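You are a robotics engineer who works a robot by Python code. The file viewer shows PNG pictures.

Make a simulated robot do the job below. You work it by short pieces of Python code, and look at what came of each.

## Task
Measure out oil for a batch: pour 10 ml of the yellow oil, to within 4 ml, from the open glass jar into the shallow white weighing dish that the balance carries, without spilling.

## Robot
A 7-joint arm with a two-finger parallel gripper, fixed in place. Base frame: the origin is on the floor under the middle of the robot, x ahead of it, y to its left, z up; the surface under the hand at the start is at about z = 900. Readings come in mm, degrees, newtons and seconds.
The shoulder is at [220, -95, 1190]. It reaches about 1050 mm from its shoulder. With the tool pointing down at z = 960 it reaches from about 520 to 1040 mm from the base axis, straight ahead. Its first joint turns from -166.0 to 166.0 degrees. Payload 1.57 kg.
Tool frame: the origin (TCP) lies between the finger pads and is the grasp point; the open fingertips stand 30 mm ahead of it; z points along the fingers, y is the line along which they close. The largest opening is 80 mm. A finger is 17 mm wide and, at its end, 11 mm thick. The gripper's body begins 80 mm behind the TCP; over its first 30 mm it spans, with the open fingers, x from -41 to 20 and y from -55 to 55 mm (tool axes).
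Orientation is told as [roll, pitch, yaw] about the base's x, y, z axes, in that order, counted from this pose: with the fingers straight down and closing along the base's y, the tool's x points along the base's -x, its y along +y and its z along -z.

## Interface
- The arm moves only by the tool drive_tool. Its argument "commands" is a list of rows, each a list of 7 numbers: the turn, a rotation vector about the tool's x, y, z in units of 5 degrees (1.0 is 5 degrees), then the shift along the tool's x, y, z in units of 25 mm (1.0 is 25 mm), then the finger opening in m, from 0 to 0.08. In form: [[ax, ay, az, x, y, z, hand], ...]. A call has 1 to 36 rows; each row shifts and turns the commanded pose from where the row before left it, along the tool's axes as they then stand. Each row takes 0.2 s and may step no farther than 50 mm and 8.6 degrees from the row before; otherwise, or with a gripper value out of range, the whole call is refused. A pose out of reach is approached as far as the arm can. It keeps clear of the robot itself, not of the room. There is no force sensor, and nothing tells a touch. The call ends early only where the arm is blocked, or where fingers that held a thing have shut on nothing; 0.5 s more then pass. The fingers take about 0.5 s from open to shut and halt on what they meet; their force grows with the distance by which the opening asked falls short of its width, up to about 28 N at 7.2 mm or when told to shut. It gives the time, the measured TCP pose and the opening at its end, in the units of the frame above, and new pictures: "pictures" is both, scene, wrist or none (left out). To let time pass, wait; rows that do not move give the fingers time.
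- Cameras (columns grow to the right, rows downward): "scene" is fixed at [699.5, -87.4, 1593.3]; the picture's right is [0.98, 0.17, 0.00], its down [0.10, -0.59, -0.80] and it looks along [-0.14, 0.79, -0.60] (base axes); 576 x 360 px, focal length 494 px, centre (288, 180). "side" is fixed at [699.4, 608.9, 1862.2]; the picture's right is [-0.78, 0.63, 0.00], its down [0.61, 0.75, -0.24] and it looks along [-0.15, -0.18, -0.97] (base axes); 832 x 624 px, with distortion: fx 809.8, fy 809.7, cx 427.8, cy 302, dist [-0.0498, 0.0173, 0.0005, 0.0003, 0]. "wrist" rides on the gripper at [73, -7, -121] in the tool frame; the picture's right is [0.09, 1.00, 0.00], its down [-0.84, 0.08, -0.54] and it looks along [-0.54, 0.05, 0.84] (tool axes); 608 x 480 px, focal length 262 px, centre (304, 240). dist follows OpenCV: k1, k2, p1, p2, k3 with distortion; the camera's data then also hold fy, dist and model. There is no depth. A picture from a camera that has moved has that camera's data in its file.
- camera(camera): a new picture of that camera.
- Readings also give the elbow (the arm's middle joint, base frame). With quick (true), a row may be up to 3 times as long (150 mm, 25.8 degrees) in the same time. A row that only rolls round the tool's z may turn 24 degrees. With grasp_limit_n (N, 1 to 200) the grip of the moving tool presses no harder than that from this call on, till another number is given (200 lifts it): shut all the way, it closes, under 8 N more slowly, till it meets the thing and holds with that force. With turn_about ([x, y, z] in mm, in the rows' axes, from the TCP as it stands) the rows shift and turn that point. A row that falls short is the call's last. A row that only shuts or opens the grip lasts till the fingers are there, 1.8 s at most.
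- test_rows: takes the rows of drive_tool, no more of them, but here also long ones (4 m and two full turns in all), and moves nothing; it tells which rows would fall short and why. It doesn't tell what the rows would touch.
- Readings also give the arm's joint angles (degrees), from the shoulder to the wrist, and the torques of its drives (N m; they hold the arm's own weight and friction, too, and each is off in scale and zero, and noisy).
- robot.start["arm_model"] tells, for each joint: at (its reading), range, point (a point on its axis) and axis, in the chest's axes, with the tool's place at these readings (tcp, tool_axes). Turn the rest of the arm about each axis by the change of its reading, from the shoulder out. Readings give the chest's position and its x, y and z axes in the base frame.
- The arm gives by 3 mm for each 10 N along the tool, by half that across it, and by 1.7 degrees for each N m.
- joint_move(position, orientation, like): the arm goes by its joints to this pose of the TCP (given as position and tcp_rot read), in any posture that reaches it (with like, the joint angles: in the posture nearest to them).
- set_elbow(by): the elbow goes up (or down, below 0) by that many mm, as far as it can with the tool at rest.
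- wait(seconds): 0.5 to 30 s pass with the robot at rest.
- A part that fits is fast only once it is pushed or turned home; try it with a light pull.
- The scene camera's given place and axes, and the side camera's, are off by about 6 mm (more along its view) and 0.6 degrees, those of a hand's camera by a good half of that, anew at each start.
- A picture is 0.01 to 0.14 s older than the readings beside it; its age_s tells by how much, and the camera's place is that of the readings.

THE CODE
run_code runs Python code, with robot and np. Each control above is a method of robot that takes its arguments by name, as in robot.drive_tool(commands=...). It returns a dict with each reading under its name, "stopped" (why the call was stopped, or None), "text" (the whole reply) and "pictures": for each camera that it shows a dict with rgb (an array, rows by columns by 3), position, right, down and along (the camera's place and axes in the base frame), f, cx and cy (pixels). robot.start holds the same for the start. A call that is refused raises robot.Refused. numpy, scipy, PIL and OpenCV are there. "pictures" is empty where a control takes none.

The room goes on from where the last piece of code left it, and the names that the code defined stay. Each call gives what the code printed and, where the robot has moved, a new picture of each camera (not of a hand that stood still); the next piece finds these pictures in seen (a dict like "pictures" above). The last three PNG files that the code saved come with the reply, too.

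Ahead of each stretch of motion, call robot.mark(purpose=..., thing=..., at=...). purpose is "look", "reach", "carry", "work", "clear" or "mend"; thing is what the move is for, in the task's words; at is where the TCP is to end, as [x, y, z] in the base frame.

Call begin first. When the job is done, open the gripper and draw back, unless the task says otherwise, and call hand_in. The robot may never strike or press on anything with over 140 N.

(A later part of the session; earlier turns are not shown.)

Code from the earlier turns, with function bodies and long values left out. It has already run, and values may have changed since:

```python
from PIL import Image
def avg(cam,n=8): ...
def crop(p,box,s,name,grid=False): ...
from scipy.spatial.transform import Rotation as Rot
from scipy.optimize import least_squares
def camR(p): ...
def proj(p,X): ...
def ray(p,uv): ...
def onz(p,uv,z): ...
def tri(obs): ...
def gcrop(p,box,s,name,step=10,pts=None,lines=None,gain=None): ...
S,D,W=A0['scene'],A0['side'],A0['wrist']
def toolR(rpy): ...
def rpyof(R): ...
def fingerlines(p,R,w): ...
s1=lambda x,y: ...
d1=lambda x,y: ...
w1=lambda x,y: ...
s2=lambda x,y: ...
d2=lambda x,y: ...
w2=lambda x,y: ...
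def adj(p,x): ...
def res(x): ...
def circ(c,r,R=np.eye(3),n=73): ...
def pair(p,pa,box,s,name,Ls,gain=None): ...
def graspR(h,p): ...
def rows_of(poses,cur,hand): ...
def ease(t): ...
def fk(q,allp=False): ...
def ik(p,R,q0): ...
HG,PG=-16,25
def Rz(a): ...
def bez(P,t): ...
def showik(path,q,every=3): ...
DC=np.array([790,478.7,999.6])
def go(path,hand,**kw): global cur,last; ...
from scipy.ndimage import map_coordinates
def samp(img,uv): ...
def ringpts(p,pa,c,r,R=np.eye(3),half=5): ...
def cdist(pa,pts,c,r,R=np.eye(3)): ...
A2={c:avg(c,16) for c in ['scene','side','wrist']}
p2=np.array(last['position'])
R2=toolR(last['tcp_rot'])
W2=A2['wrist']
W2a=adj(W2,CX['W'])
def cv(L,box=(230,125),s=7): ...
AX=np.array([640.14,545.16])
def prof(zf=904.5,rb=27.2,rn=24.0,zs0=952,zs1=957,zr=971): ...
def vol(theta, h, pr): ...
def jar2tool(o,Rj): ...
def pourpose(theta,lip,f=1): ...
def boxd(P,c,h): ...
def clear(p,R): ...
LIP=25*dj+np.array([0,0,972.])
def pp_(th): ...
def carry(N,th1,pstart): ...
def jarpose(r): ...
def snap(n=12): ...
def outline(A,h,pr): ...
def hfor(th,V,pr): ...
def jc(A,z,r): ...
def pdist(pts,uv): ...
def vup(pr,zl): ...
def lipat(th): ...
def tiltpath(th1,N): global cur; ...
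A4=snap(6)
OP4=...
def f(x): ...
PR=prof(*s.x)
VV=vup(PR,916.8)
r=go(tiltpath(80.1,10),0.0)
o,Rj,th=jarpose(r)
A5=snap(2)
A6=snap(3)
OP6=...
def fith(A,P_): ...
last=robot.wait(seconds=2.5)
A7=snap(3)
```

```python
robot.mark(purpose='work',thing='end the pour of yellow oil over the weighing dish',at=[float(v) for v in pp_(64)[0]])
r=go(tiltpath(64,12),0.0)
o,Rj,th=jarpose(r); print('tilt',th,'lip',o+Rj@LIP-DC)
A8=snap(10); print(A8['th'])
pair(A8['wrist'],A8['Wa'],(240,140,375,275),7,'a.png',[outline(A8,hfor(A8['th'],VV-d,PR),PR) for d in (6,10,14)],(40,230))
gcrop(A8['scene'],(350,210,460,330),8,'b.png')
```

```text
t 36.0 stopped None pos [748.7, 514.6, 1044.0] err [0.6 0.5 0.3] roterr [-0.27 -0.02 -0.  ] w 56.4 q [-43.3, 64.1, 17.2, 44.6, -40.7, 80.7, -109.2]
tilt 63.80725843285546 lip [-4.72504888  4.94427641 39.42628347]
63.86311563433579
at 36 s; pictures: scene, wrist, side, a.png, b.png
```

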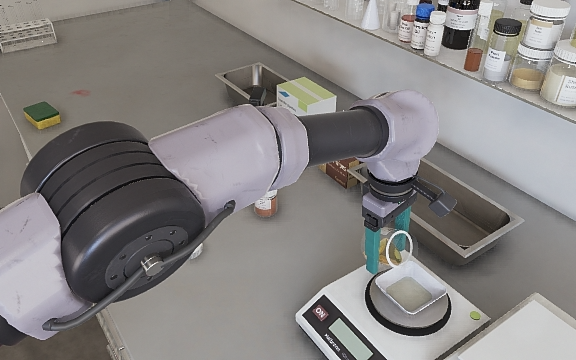

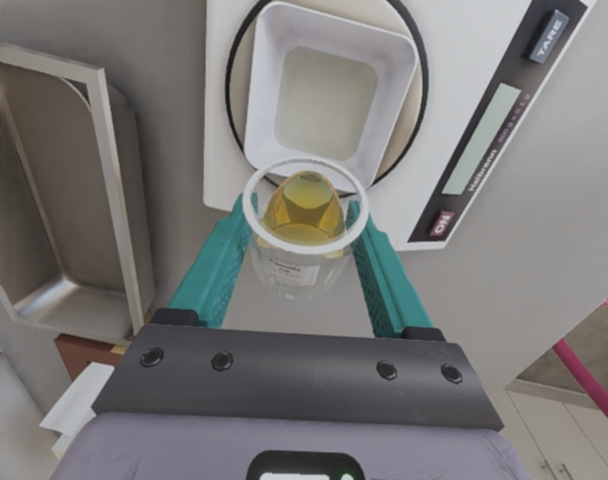

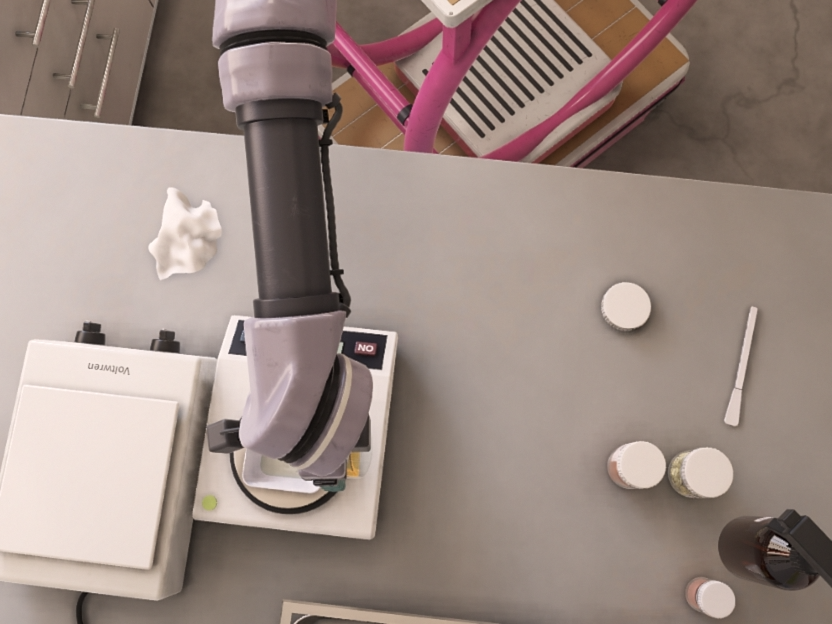

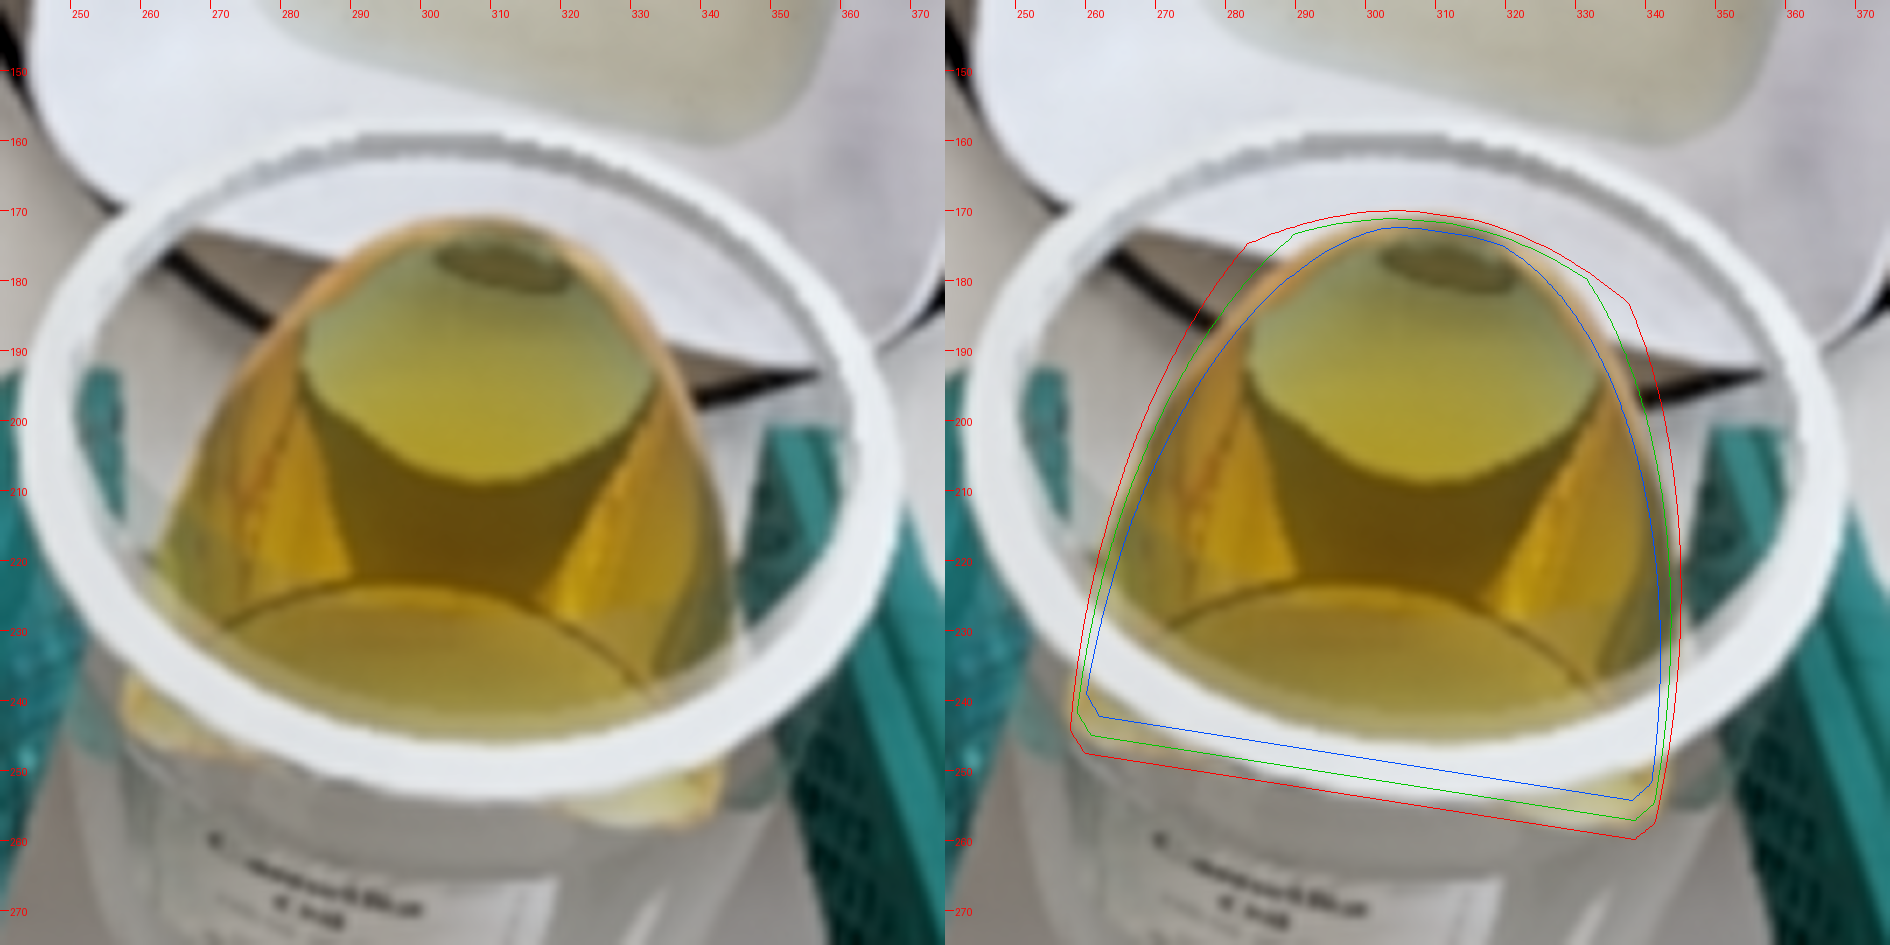

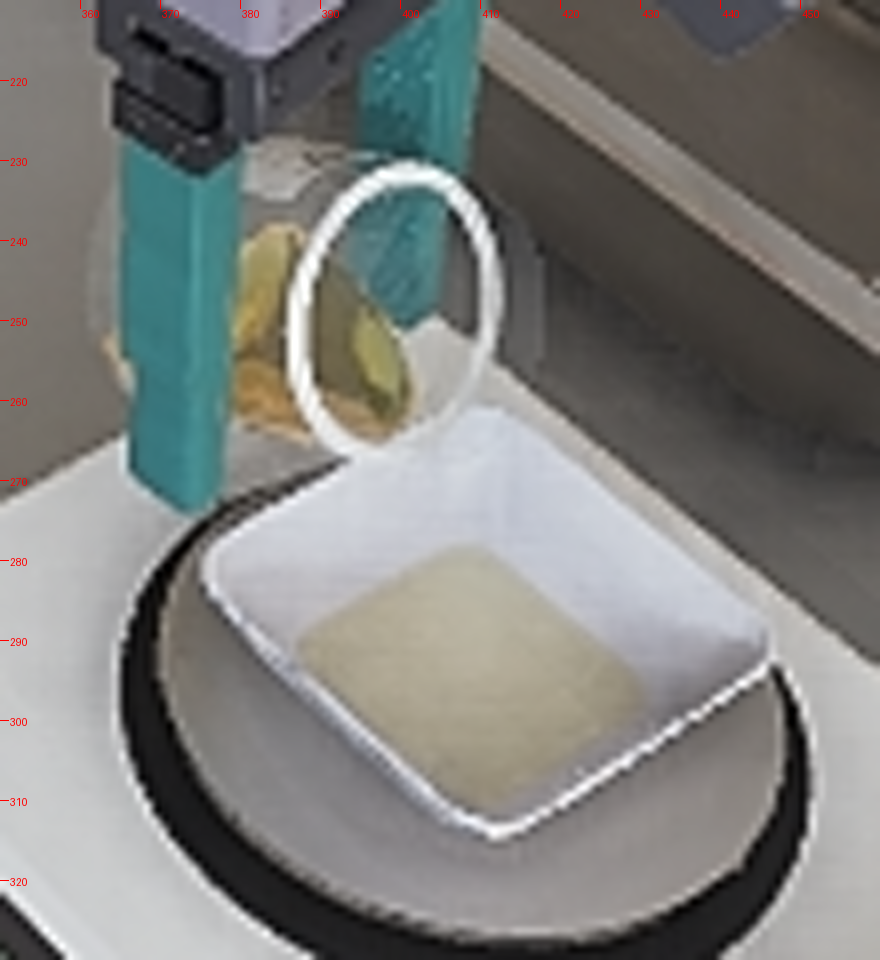

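```python
OP8=cv([(480,212),(400,228),(330,270),(270,335),(220,410),(180,495),(125,690),(560,228),(620,272),(670,345),(705,430),(728,530),(738,620),(720,790),(200,755),(600,820),(690,826)],(240,140),7)
s=least_squares(lambda x:pdist(OP8,proj(A8['Wa'],outline(A8,hfor(A8['th'],x[0],PR),PR))),[20.],diff_step=1e-2); print('poured',VV-s.x[0],np.round(s.fun,1))
N=30; pend=p2+np.array([0,0,-0.8])
back=([(pend,R2)]+carry(N,64,pend))[::-1]
p=np.array(last['position']); R=toolR(last['tcp_rot']); dp=p-back[0][0]; dr=Rot.from_matrix(R@back[0][1].T).as_rotvec(); cur=(p,R)
path=[(q+dp*(1-ease(k/N)),Rot.from_rotvec(dr*(1-ease(k/N))).as_matrix()@Q) for k,(q,Q) in enumerate(back)][1:]
if 7.5<VV-s.x[0]<12.5:
    robot.mark(purpose='carry',thing='open glass jar, back to its place on the bench',at=[float(v) for v in p2])
    r=go(path,0.0); print(r['joint torques'],jarpose(r)[2])
    A9=snap(12)
    pair(A9['wrist'],A9['Wa'],(230,125,385,310),6,'a.png',[jc(A9,916.78,27.32),jc(A9,912.4,27.32),jc(A9,956.65,27.2)],(30,170))
```

```text
poured 9.615787907454017 [ 1.1 -0.8 -2.2 -1.3 -0.4  0.2  1.4  1.2 -0.9 -1.2 -0.2  0.8  1.6  1.1
  1.3  1.6  0.5]
t 42.9 stopped None pos [637.1, 545.8, 931.2] err [-1.4 -0.5  0.8] roterr [ 0.04 -0.01 -0.01] w 56.4 q [-78.7, 74.7, -13.2, 60.8, -82.1, 77.1, -73.1]
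[-0.2, -36.99, -4.05, -6.7, -0.59, 0.61, 0.09] 0.04241993786501332
at 43 s; pictures: scene, wrist, side, a.png
```

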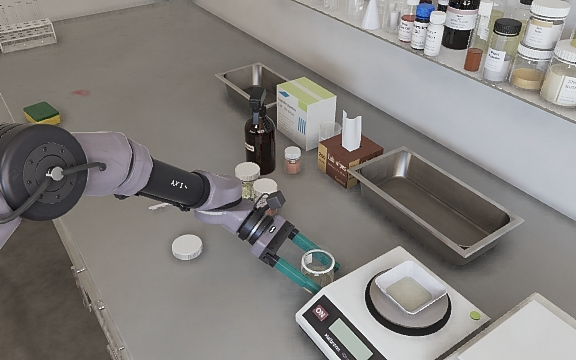

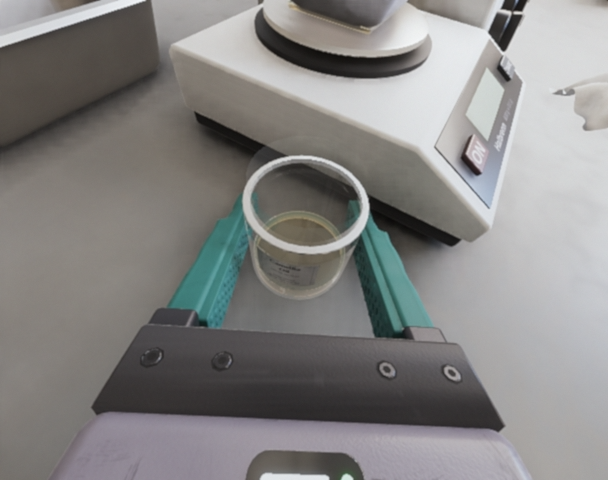

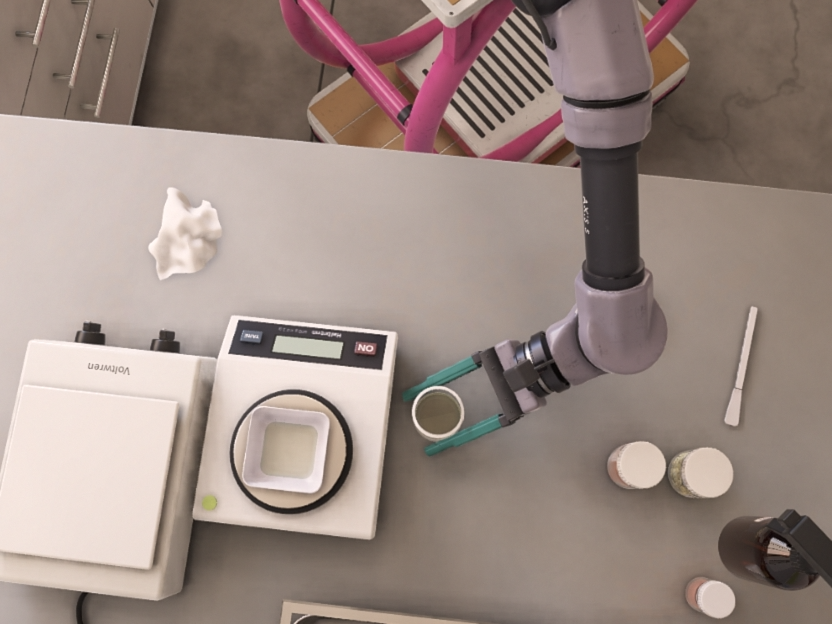

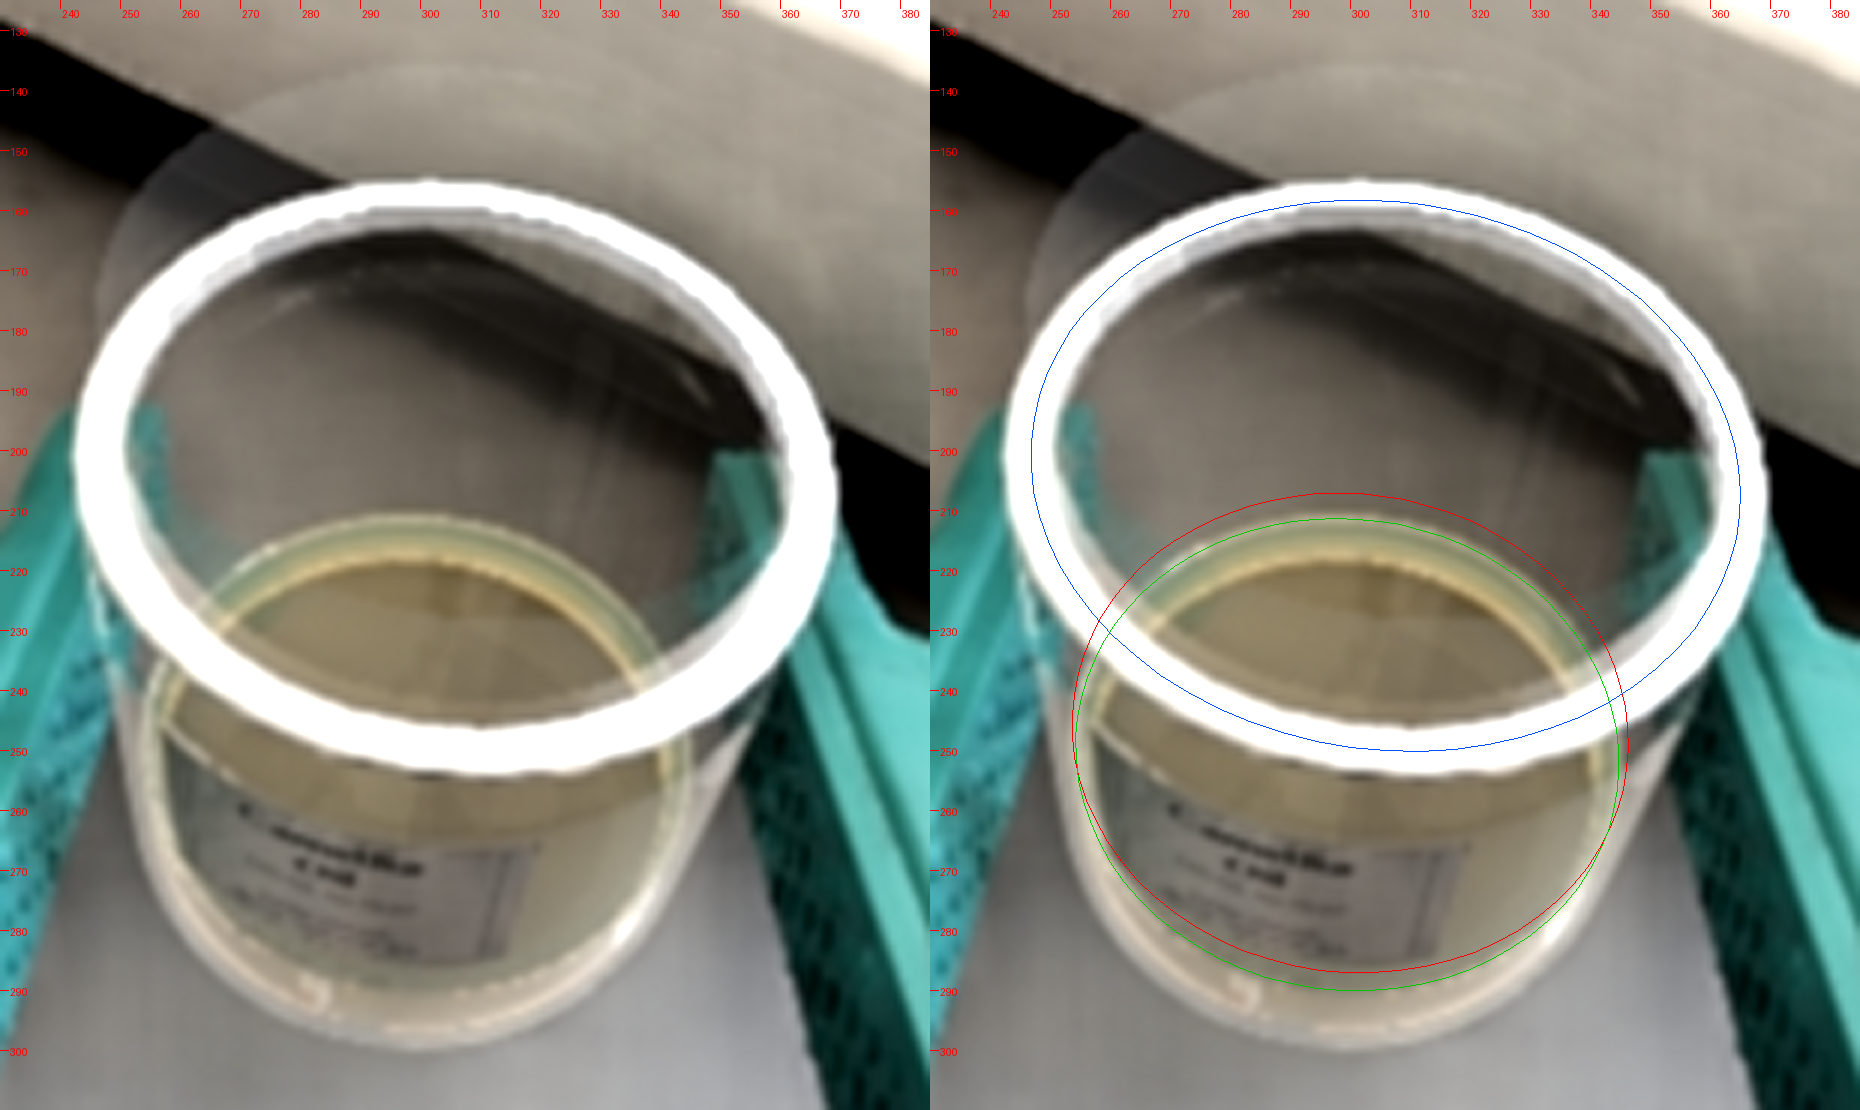

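```python
def farlevel(Wimg):
    zs=np.linspace(908,922,141); ang=np.radians(HG+np.linspace(-30,30,31)); out=[]
    g=Wimg['f32'][...,:2].mean(2)
    for z in zs:
        X=np.c_[AX[0]+27.2*np.cos(ang),AX[1]+27.2*np.sin(ang),np.full(31,z)]
        out.append(map_coordinates(g,(proj(W2a,X)[:,::-1]-.5).T,order=3).mean())
    d=np.gradient(out); m=zs>(915 if Wimg is W2 else 911.5); return zs[m][np.argmin(d[m])]
za,zb=farlevel(W2),farlevel(A9['wrist']); print(za,zb,np.pi*27**2*(za-zb)/1000)
D9=avg('side',6); S9=avg('scene',6)
def two(p,q,box,s,name,gain=None):
    a=gcrop(p,box,s,None,gain=gain); b=gcrop(q,box,s,None,gain=gain)
    im=Image.new('RGB',(a.width*2,a.height)); im.paste(a,(0,0)); im.paste(b,(a.width,0)); im.save(name)
two(W2,A9['wrist'],(270,0,420,80),6,'a.png')
two(A2['side'],D9,(222,380,362,520),6,'b.png')
two(A2['scene'],S9,(355,250,460,345),8,'c.png')
```

```text
916.8 913.4 7.786751551187609
at 43 s; pictures: a.png, b.png, c.png
```

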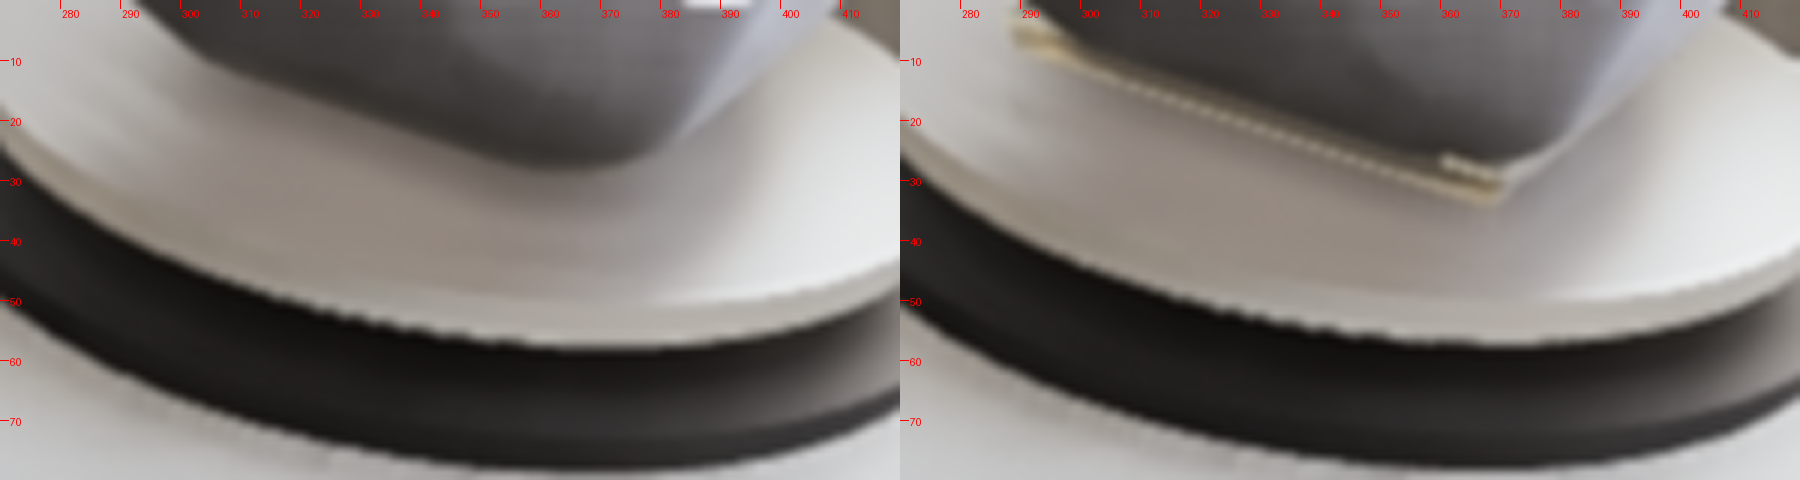

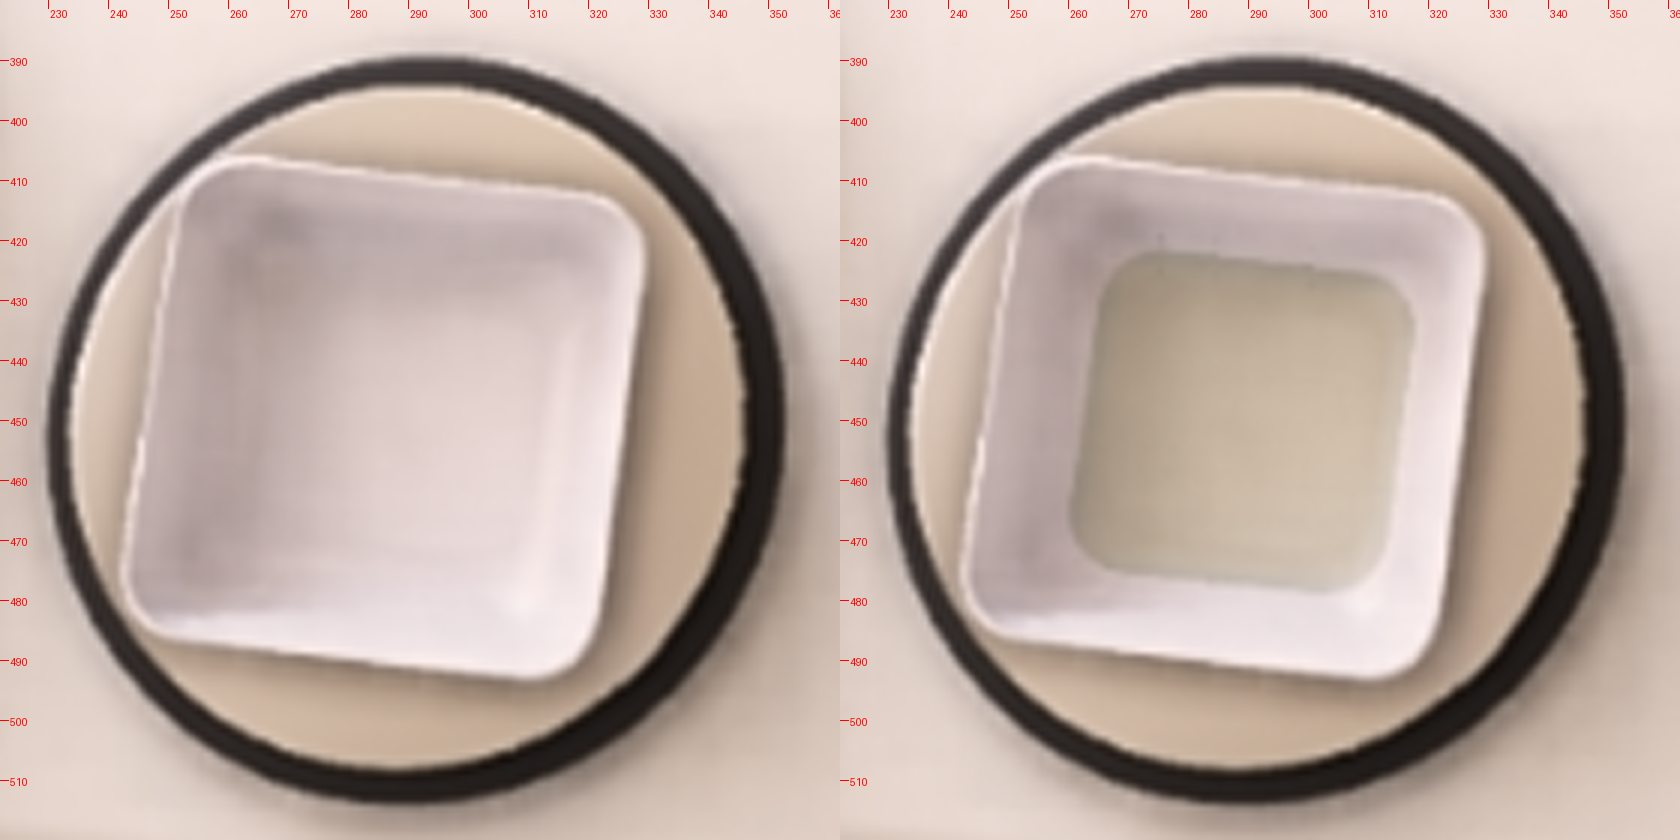

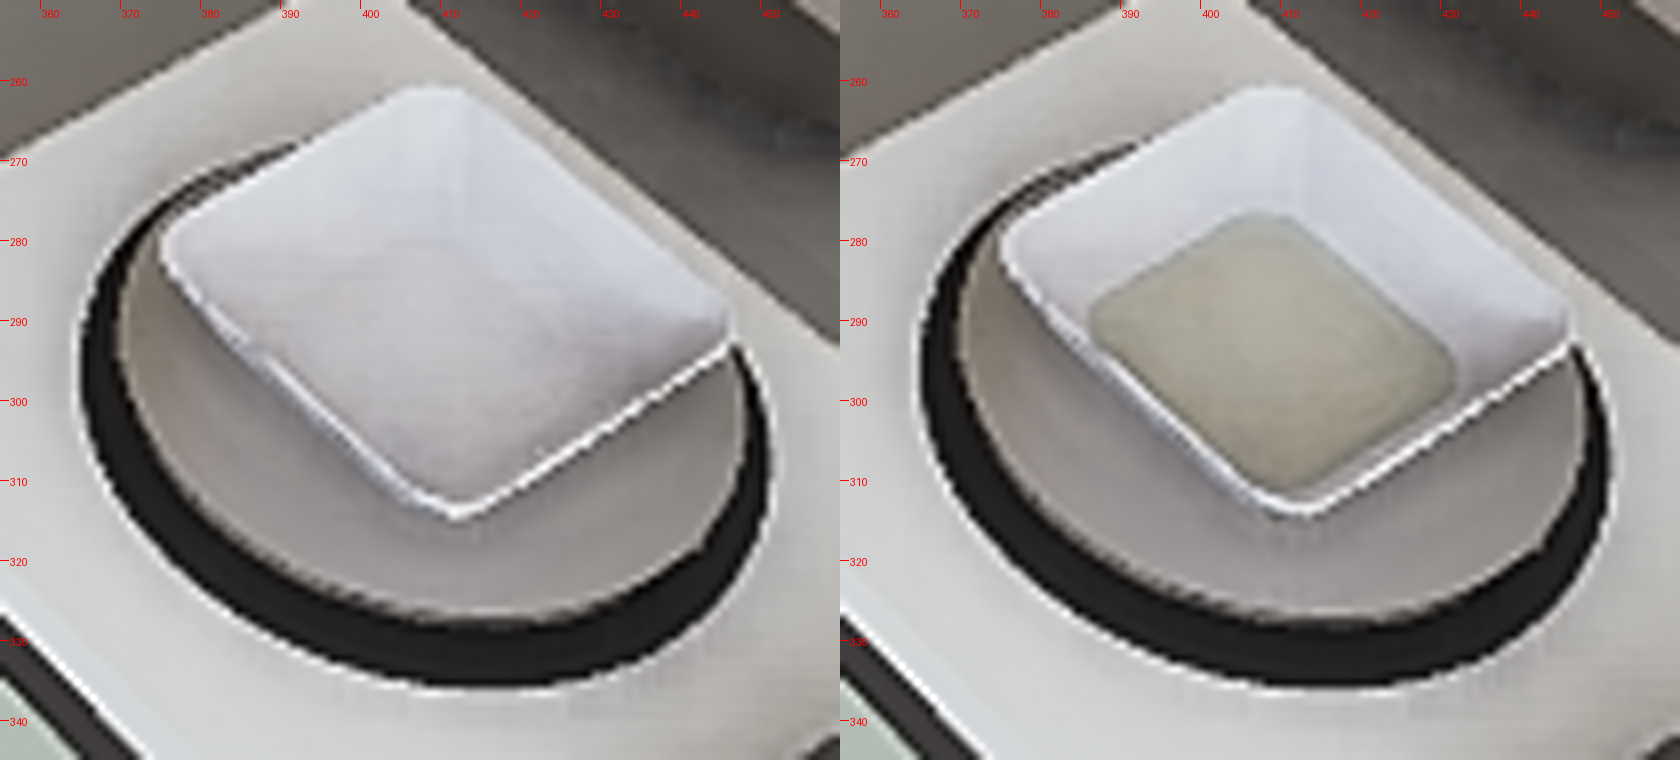

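```python
A10=snap(16); W10=A10['wrist']
def unwrap(Wimg,a0,a1):
    zs=np.linspace(924,900,241); ang=np.radians(HG+np.linspace(a0,a1,200)); Z,Aa=np.meshgrid(zs,ang,indexing='ij')
    X=np.c_[AX[0]+27.2*np.cos(Aa.ravel()),AX[1]+27.2*np.sin(Aa.ravel()),Z.ravel()]; uv=(proj(W2a,X)[:,::-1]-.5).T
    return zs,np.dstack([map_coordinates(Wimg['f32'][...,c],uv,order=3).reshape(Z.shape) for c in range(3)])
rowsI=[]
for a0,a1 in ((-40,40),(150,230)):
    ims=[]
    for Wi in (W2,A9['wrist'],W10):
        zs,u=unwrap(Wi,a0,a1); ims.append(u); g=u[...,:2].mean((1,2)); d=np.gradient(g); m=(zs>(915 if Wi is W2 else 911.8))&(zs<(919 if Wi is W2 else 915.5))
        print(a0,zs[m][np.argmax(d[m])])
    rowsI.append(np.hstack(ims))
im=np.vstack(rowsI); Image.fromarray(np.clip((im-40)*2,0,255).astype(np.uint8)).resize((1200,964)).save('a.png')
print(np.round(least_squares(lambda x:cdist(W2a,ringpts(W10,W2a,[638.5,546.5,958],27.2,half=12),x,27.2),[*AX,957],loss='soft_l1',f_scale=.5).x,2))
Wa10=A10['Wa']
for uv in ((288.7,8.2),(369.3,34.2)): print(onz(Wa10,uv,976.5))
X=onz(Wa10,(369.3,34.2),976.5); print(proj(Wa10,[X,X+[0,0,1]]))
gcrop(W10,(280,0,390,45),16,'b.png',5)
```

```text
-40 916.8
-40 913.4
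-40 913.4
150 915.6
150 911.9
150 911.9
[640.12 545.15 956.74]
[799.03643921 518.62168171 976.5       ]
[755.51844951 472.7858171  976.5       ]
[[369.32909494  34.17994027]
 [369.76611764  32.39750142]]
at 43 s; pictures: a.png, b.png
```

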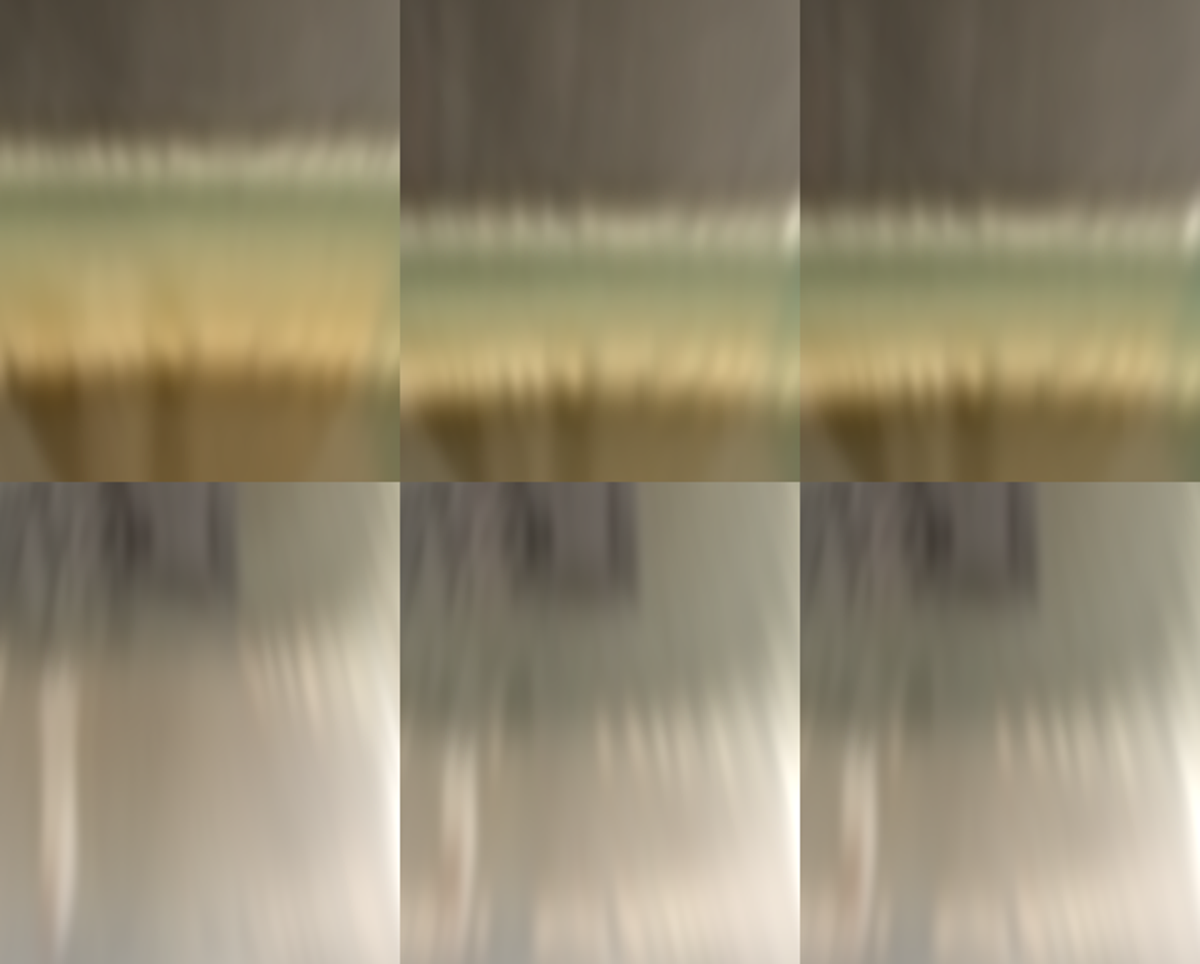

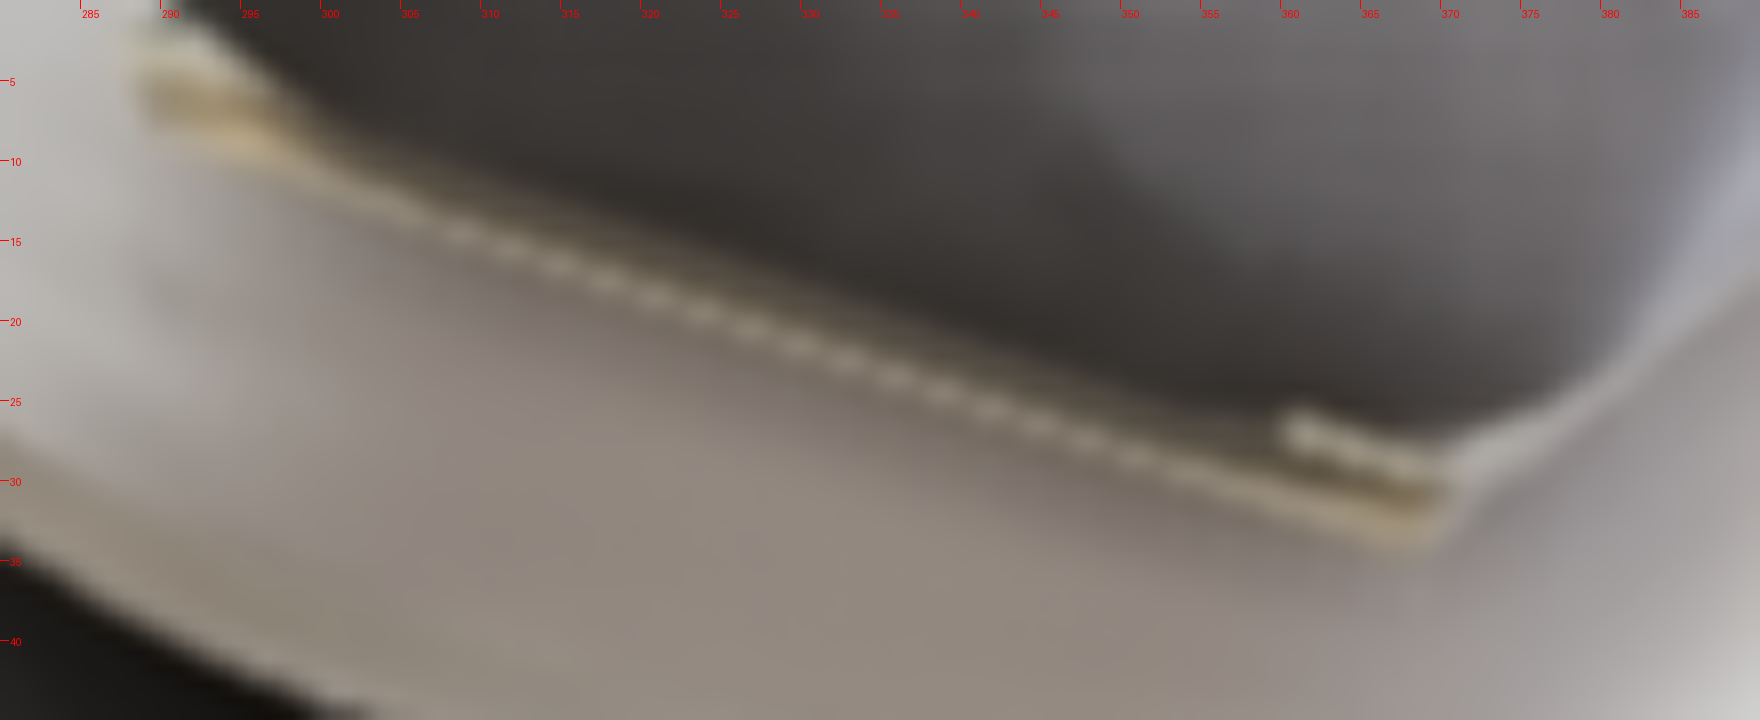

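```python
p=np.array(last['position']); R=toolR(last['tcp_rot']); cur=(p,R)
pe=p-110*R[:,2]+np.array([0,0,75.])
robot.mark(purpose='clear',thing='open glass jar',at=[float(v) for v in pe])
r=go([(p,R)],0.075)
if r['gripper_width']>70:
    N=12
    r=go([(bez([p,p-75*R[:,2]+[0,0,8],pe],ease(k/N)),R) for k in range(1,N+1)],0.075)
Df=avg('side',5)
two(D,Df,(190,300,490,560),3,'a.png')
```

```text
t 43.7 stopped None pos [637.9, 545.1, 931.6] err [ 0.8 -0.7  0.4] roterr [-0.05  0.12  0.12] w 75.3 q [-78.7, 74.7, -13.1, 60.7, -82.1, 77.2, -73.2]
t 46.4 stopped None pos [542.1, 573.9, 1052.7] err [ 0.6  0.1 -0.2] roterr [-0.01  0.11  0.11] w 75.3 q [-87.4, 63.6, -14.3, 64.8, -80.2, 87.3, -82.4]
at 46 s; pictures: scene, wrist, side, a.png
```

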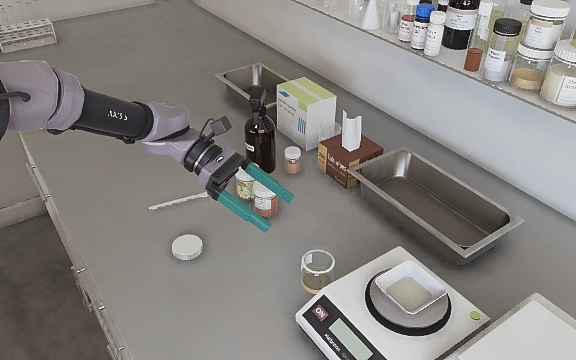

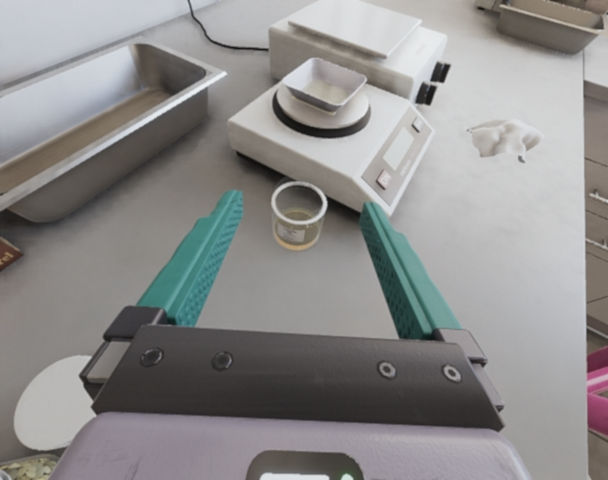

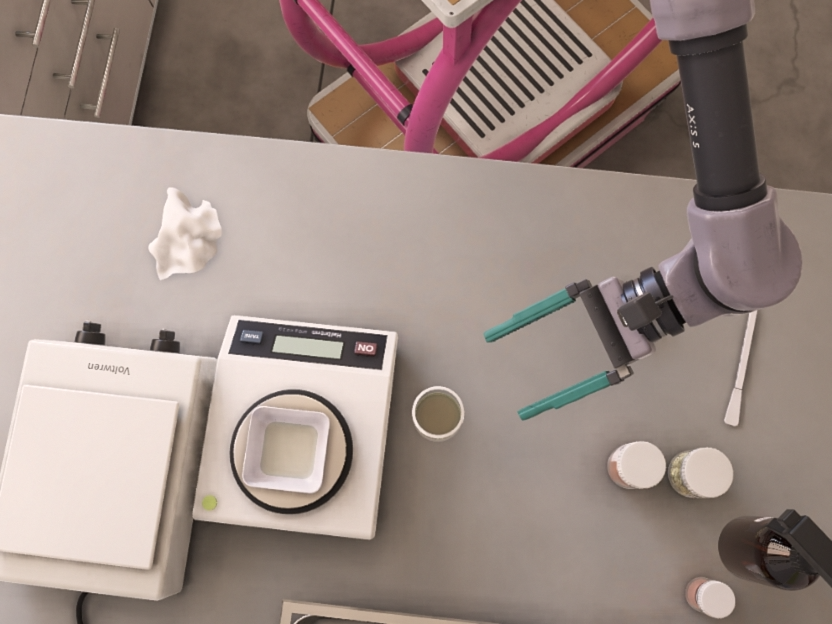

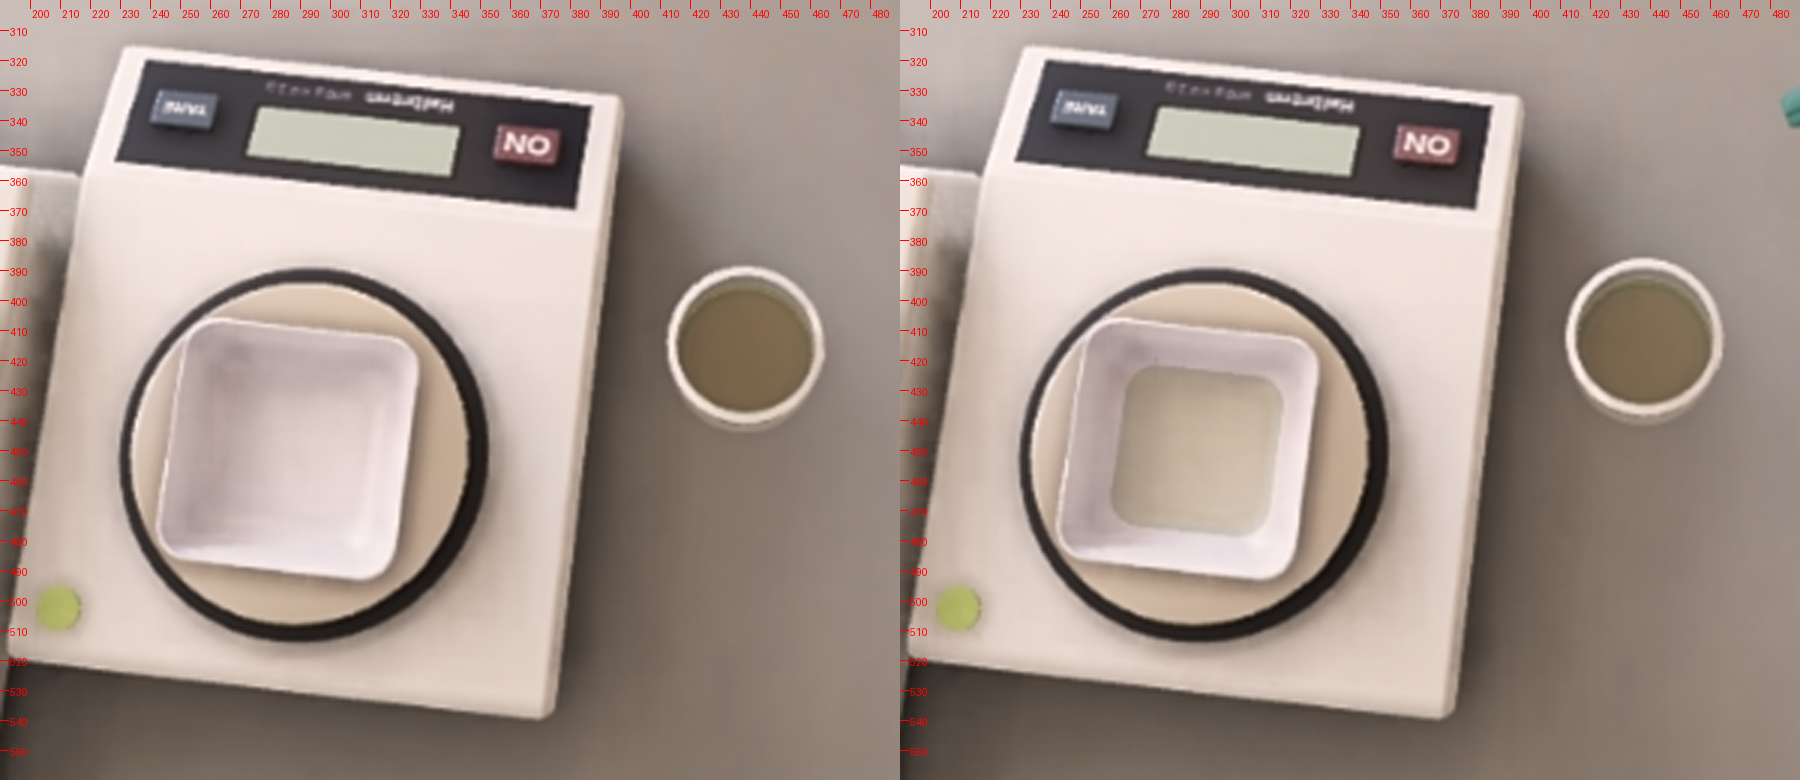

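Request:
hand_in()

```text
Handed in.
```

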